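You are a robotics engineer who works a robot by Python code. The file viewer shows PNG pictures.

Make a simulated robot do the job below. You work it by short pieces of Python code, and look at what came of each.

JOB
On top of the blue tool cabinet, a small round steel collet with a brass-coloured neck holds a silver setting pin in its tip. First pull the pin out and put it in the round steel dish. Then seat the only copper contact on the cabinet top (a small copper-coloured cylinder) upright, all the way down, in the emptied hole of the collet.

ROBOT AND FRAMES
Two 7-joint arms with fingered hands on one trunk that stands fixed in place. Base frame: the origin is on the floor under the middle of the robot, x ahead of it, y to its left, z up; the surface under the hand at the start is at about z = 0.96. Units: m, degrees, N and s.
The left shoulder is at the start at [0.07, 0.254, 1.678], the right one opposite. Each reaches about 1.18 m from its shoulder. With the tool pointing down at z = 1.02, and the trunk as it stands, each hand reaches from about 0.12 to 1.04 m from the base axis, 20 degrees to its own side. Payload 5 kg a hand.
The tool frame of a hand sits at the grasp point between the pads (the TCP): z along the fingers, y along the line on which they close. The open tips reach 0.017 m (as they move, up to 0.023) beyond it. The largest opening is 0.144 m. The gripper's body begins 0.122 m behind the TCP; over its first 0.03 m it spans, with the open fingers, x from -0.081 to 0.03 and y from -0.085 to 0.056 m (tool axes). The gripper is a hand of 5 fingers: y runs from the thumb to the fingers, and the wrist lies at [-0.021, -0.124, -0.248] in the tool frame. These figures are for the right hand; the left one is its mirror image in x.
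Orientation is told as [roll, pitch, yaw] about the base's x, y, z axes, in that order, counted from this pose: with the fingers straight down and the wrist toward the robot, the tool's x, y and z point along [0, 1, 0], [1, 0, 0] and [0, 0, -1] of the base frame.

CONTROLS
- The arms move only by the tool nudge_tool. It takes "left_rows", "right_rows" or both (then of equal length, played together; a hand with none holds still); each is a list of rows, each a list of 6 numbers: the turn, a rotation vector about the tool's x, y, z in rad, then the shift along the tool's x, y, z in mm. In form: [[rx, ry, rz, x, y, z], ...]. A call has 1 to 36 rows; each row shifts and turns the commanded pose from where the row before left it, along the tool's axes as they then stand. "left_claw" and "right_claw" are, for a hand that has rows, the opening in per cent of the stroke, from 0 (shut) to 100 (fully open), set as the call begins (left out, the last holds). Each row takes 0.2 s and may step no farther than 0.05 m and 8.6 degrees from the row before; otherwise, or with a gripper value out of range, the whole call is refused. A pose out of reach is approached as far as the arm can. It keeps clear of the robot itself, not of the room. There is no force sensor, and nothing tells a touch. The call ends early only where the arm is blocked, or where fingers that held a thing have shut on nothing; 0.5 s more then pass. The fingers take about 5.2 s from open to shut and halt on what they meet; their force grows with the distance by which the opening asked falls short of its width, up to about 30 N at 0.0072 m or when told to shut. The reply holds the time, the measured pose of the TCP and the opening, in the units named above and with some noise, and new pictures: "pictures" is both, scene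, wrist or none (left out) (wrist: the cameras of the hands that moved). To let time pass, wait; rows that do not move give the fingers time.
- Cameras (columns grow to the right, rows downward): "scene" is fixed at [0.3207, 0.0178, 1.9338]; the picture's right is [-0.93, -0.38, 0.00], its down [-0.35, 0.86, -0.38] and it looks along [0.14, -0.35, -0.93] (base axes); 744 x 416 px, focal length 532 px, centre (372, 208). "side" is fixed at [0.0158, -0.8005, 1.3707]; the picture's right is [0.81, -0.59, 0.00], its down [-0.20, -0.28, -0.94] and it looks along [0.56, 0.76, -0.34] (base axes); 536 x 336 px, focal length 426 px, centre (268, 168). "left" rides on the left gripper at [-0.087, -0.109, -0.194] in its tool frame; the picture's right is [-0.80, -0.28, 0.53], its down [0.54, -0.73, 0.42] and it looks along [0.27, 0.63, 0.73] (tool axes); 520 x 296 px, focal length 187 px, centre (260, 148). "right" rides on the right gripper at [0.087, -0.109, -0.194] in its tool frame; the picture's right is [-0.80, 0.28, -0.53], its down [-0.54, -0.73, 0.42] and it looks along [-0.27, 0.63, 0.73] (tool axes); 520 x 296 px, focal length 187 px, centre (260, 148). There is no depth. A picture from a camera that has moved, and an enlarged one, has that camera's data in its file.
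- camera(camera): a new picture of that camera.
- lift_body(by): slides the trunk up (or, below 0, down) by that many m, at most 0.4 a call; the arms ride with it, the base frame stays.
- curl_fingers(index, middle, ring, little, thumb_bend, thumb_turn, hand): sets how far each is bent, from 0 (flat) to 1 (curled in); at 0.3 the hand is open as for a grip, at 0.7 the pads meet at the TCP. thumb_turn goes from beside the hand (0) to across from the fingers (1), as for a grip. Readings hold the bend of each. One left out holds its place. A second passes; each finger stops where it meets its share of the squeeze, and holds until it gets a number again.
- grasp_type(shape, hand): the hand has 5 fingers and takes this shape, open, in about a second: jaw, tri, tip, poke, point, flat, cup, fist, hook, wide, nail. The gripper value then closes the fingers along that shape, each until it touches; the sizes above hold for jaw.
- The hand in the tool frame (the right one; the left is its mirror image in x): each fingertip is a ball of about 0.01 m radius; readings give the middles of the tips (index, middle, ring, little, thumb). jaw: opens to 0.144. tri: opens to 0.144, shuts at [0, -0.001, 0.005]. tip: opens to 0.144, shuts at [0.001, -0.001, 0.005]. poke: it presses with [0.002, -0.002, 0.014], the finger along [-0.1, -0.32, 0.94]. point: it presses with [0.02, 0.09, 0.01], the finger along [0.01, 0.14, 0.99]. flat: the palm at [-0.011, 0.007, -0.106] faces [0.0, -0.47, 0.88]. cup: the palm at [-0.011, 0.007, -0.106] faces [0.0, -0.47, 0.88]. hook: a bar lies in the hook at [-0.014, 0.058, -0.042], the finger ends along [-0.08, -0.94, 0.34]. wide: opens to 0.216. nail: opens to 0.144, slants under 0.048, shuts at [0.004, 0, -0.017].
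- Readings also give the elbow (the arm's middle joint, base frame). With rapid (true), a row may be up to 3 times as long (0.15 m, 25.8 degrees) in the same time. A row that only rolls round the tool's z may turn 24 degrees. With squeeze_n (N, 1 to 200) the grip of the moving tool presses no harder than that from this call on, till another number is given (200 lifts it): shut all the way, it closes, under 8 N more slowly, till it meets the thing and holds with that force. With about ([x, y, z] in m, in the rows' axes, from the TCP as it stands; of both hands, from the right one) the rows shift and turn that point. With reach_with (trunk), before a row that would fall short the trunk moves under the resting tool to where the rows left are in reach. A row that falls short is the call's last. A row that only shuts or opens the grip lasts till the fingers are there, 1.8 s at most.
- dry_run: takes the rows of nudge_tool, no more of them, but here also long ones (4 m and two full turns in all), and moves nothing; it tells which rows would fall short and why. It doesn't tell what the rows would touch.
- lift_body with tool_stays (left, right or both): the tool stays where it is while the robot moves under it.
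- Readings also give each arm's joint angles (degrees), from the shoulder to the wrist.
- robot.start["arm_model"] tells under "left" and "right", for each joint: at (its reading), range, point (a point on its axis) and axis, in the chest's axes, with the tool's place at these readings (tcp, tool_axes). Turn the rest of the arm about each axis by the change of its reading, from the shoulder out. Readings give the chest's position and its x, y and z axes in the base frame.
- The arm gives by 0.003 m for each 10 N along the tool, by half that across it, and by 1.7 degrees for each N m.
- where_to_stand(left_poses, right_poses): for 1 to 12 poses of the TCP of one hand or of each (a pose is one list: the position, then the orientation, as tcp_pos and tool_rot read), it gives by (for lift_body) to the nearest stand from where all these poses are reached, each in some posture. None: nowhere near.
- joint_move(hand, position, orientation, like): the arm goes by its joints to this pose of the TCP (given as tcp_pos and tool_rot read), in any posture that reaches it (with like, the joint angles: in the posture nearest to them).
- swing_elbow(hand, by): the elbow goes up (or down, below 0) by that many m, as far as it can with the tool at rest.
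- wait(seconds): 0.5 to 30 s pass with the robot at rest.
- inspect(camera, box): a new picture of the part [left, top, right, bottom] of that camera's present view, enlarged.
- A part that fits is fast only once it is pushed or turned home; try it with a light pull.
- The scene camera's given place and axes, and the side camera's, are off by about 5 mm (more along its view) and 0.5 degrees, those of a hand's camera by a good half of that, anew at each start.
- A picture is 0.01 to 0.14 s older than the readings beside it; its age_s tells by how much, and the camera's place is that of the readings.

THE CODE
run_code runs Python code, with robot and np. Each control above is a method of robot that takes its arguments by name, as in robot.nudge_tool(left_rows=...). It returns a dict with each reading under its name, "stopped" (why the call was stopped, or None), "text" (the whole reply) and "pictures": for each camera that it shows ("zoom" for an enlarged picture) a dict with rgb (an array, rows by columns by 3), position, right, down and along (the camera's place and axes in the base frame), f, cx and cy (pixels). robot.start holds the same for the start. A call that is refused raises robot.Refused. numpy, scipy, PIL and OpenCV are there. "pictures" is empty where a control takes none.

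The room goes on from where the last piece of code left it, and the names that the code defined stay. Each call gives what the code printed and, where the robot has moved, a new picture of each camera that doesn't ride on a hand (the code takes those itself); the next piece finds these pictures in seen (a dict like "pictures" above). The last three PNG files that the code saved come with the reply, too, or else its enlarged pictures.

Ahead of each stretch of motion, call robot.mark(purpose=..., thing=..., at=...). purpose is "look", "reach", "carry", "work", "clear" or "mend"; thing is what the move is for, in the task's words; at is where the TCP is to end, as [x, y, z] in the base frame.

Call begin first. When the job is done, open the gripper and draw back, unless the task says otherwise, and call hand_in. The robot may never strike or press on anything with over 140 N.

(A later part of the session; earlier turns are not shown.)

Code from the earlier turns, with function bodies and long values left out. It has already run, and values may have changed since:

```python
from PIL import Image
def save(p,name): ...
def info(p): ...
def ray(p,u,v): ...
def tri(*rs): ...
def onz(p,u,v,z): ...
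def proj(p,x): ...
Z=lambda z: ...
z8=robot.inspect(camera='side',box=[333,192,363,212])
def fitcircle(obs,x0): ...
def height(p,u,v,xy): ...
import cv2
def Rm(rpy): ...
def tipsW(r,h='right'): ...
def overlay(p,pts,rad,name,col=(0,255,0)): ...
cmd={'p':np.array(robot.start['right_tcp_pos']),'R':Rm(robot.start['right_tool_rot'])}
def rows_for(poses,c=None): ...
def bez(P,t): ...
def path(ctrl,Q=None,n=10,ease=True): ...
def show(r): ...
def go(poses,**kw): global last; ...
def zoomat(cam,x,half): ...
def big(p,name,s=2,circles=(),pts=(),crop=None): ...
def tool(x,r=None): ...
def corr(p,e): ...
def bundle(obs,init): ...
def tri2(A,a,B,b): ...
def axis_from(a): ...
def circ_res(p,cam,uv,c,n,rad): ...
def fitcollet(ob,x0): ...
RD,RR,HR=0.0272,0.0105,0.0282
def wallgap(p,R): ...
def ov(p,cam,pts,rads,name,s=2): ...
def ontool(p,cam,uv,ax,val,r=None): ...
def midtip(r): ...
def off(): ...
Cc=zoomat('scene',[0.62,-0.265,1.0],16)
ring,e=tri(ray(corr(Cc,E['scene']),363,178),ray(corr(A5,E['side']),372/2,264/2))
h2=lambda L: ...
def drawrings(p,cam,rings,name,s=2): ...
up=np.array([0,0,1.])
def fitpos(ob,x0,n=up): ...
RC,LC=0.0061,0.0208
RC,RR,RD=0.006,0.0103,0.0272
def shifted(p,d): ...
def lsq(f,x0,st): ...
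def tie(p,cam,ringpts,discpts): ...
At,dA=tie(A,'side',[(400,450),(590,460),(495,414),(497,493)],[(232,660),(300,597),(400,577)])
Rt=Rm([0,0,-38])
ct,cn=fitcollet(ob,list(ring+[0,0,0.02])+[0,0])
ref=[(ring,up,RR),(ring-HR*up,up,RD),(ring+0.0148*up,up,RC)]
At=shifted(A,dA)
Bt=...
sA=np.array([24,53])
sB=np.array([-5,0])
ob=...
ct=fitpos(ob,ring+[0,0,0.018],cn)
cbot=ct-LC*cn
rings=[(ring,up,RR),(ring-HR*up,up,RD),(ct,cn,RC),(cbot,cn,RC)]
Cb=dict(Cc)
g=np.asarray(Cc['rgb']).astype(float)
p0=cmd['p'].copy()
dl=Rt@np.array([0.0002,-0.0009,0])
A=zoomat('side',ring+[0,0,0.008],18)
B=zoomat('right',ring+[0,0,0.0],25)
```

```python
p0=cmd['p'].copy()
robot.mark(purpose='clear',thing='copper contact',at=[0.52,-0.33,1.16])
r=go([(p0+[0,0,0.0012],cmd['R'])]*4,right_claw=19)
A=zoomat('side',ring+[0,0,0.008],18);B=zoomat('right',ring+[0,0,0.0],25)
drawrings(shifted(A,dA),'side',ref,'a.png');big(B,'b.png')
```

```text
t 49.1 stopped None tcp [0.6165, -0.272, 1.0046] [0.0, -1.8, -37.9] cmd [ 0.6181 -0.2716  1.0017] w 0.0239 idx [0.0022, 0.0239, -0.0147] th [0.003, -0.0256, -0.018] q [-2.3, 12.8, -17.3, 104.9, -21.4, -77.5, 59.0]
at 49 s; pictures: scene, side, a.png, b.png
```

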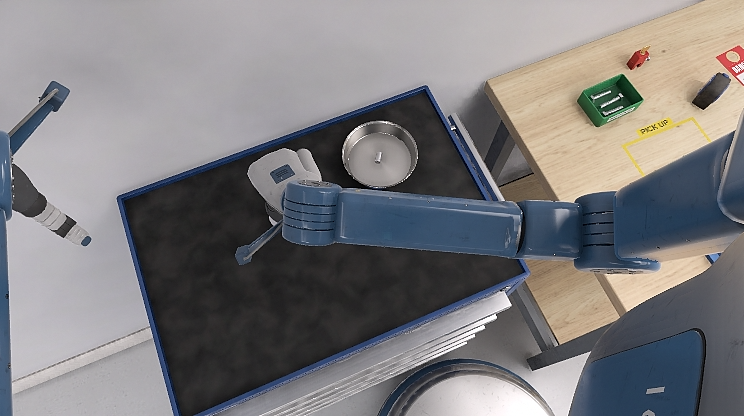

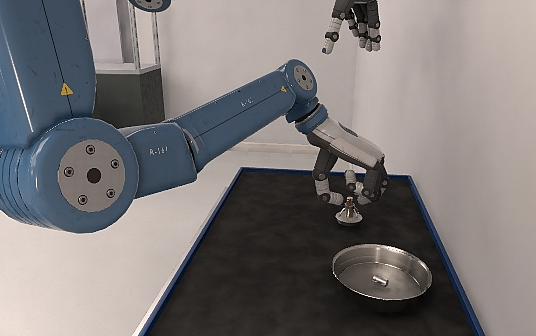

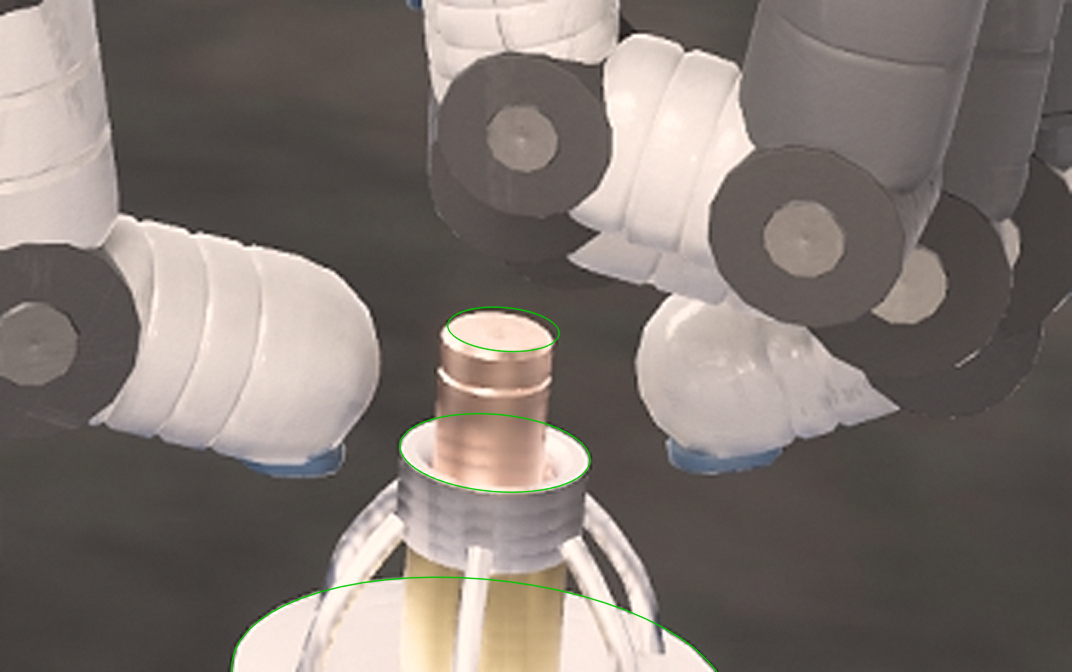

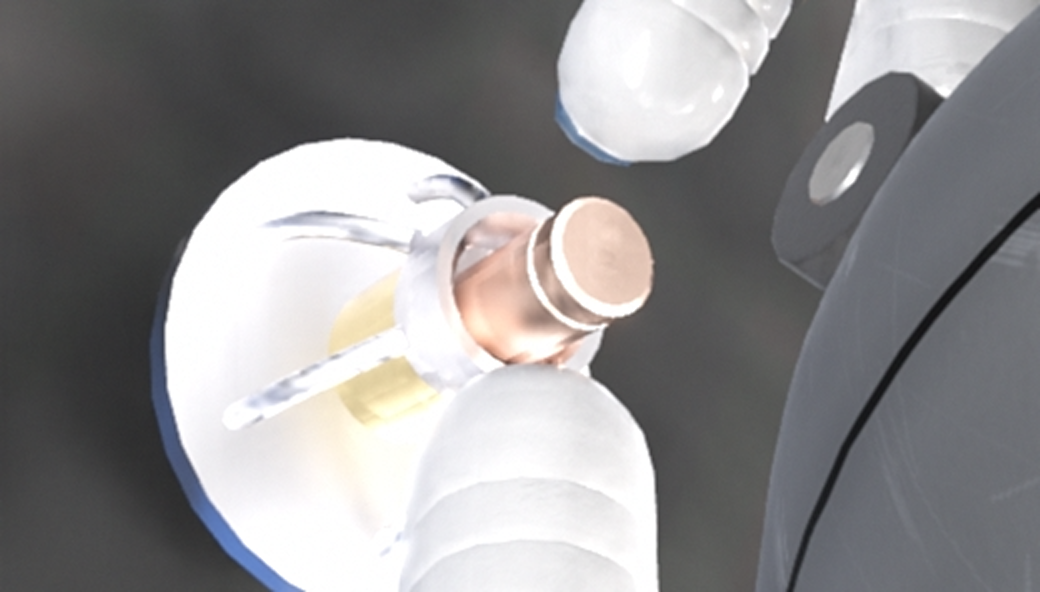

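```python
At=shifted(A,dA)
Bt,dB=tie(B,'right',[(437,275),(503,195),(457,220),(455,335),(535,200),(602,335)],[(350,138),(165,345),(236,183),(190,465),(286,572),(455,168)])
ob=[(At,'side',q,0,RC) for q in h2([(497,312),(497,358),(441,333),(553,341)])]+[(At,'side',q,-0.013,RC) for q in h2([(435,445),(546,452)])]+[(Bt,'right',q,0,RC) for q in h2([(551,245),(592,197),(653,265),(632,213),(570,293),(615,318)])]+[(Bt,'right',q,-0.0133,RC) for q in h2([(550,354)])]
ct,cn2=fitcollet(ob[:-1],list(ring+[0,0,0.015])+[0,0]);print('contact top over rim',ct-ring)
zz=Z(robot.inspect(camera='side',box=[333,192,363,212]))
im=np.hstack([np.asarray(Z(z8)['rgb'])[:,140:440],np.asarray(zz['rgb'])[:,140:440]]).astype(np.uint8)
Image.fromarray(cv2.resize(im,None,fx=2,fy=2,interpolation=cv2.INTER_CUBIC)).save('a.png')
```

```text
right [-0.0002  0.0015  0.0011] [-0.01  0.07  0.3  -0.01 -0.01  0.14 -0.08 -0.16  0.16 -0.32  0.49  0.05
 -0.03  0.22  0.16]
disc [ 0.618  -0.2662  1.0236] axis [-0.0272  0.0087  0.9996] tilt 1.6377761661963128 az 162.35116931868407 [-0.2  0.1  0.1 -0.2 -0.2 -0.1 -0.1  0.   0.1 -0.2 -0.  -0.3]
contact top over rim [-0.0011 -0.0001  0.0143]
at 49 s; pictures: a.png
```

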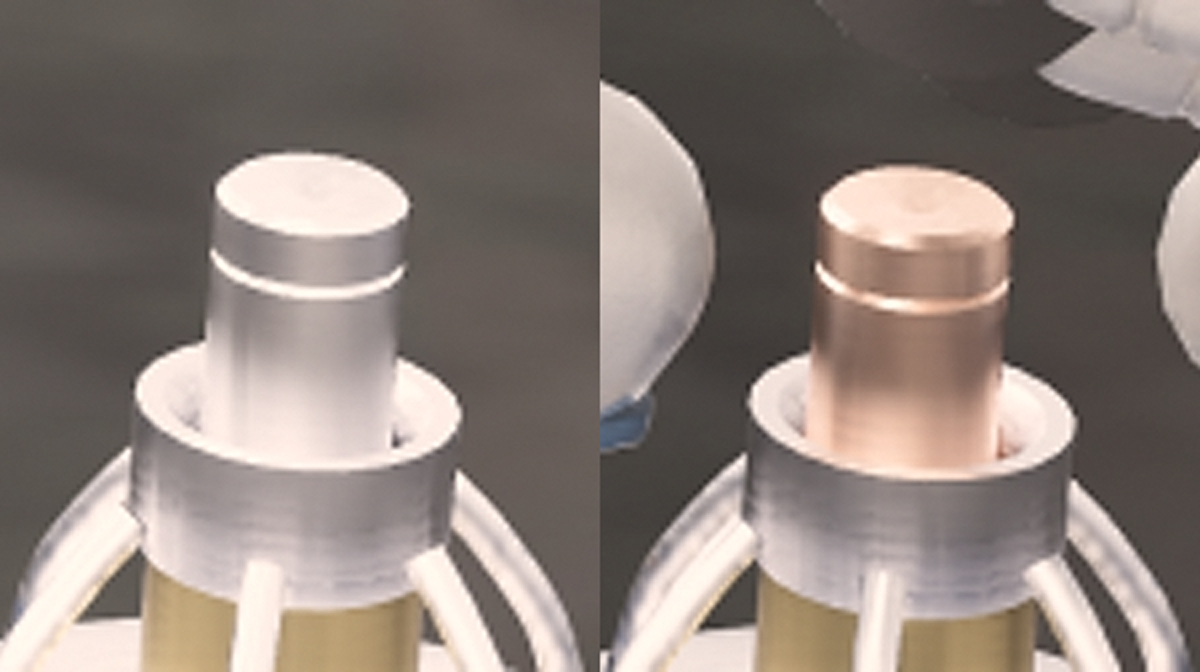

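```python
p0=cmd['p'].copy();end=np.array([0.50,-0.35,1.19])
ps=path([p0+[0,0,0.07],p0+[0,0,0.14],p0+[-0.02,-0.01,0.17],end],Rm([0,0,-10]),n=15)
print([ (np.round(p-p0,3).tolist()) for p,R in ps[:6]],min(wallgap(*p) for p in ps))
d=robot.dry_run(right_rows=rows_for(ps));print(d['text'])
if 'every row' in d['text']:
    robot.mark(purpose='clear',thing='copper contact',at=end.tolist())
    r=go(ps,right_claw=85)
    A=zoomat('side',ring+[0,0,-0.015],24);C=Z(robot.inspect(camera='scene',box=[250,110,430,245]));D=Z(robot.inspect(camera='side',box=[322,232,442,322]))
    drawrings(shifted(A,dA),'side',ref,'a.png');big(C,'b.png',1);big(D,'c.png',1)
```

```text
[[-0.0, -0.0, 0.003], [-0.0, -0.0, 0.012], [-0.0, -0.0, 0.026], [-0.0, -0.0, 0.045], [-0.001, -0.001, 0.069], [-0.004, -0.003, 0.095]] 0.07812018052853811
every row is in reach
right fingertips at the last pose, as now bent (base frame): [[0.524, -0.351, 1.206], [0.493, -0.361, 1.261], [0.485, -0.383, 1.275], [0.479, -0.399, 1.283], [0.475, -0.343, 1.209]]
t 52.4 stopped None tcp [0.4999, -0.3512, 1.1909] [0.0, -0.1, -10.1] cmd [ 0.5  -0.35  1.19] w 0.1221 idx [-0.0008, 0.0708, 0.0061] th [0.0001, -0.0731, 0.004] q [-16.3, 34.1, -0.4, 137.7, 13.9, -82.7, 34.1]
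at 52 s; pictures: scene, side, a.png, b.png, c.png
```

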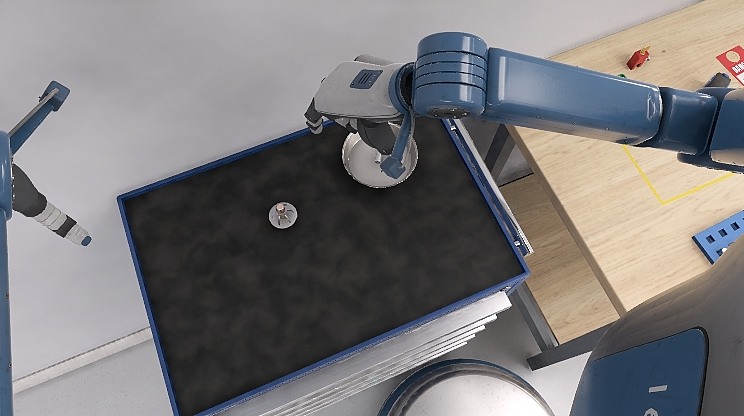

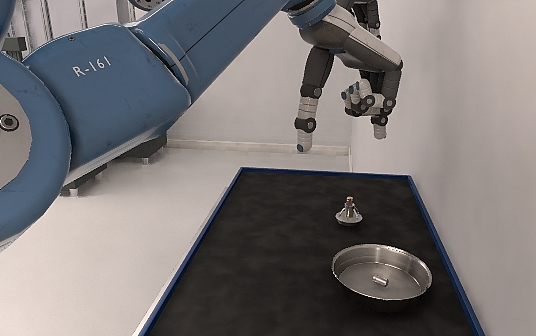

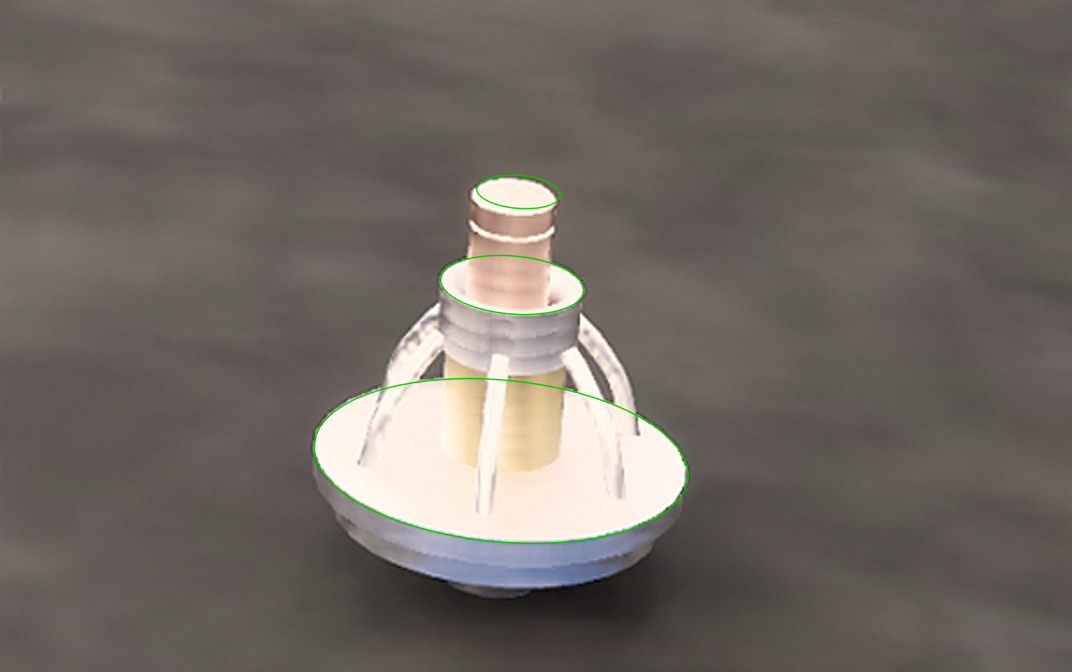

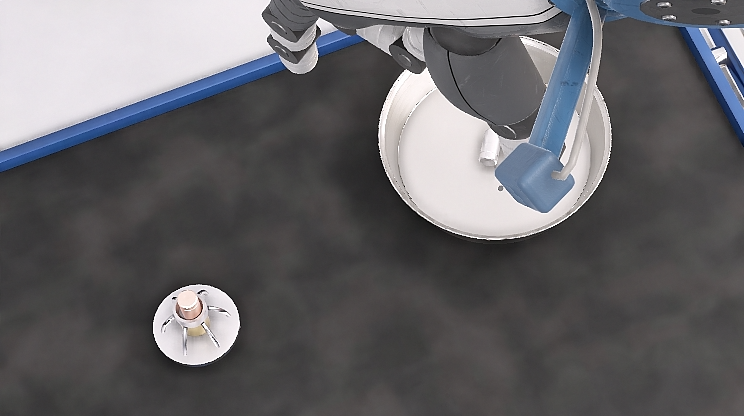

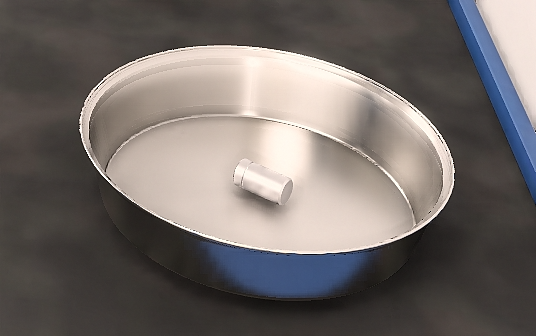

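Request:
hand_in()

```text
Handed in.
```

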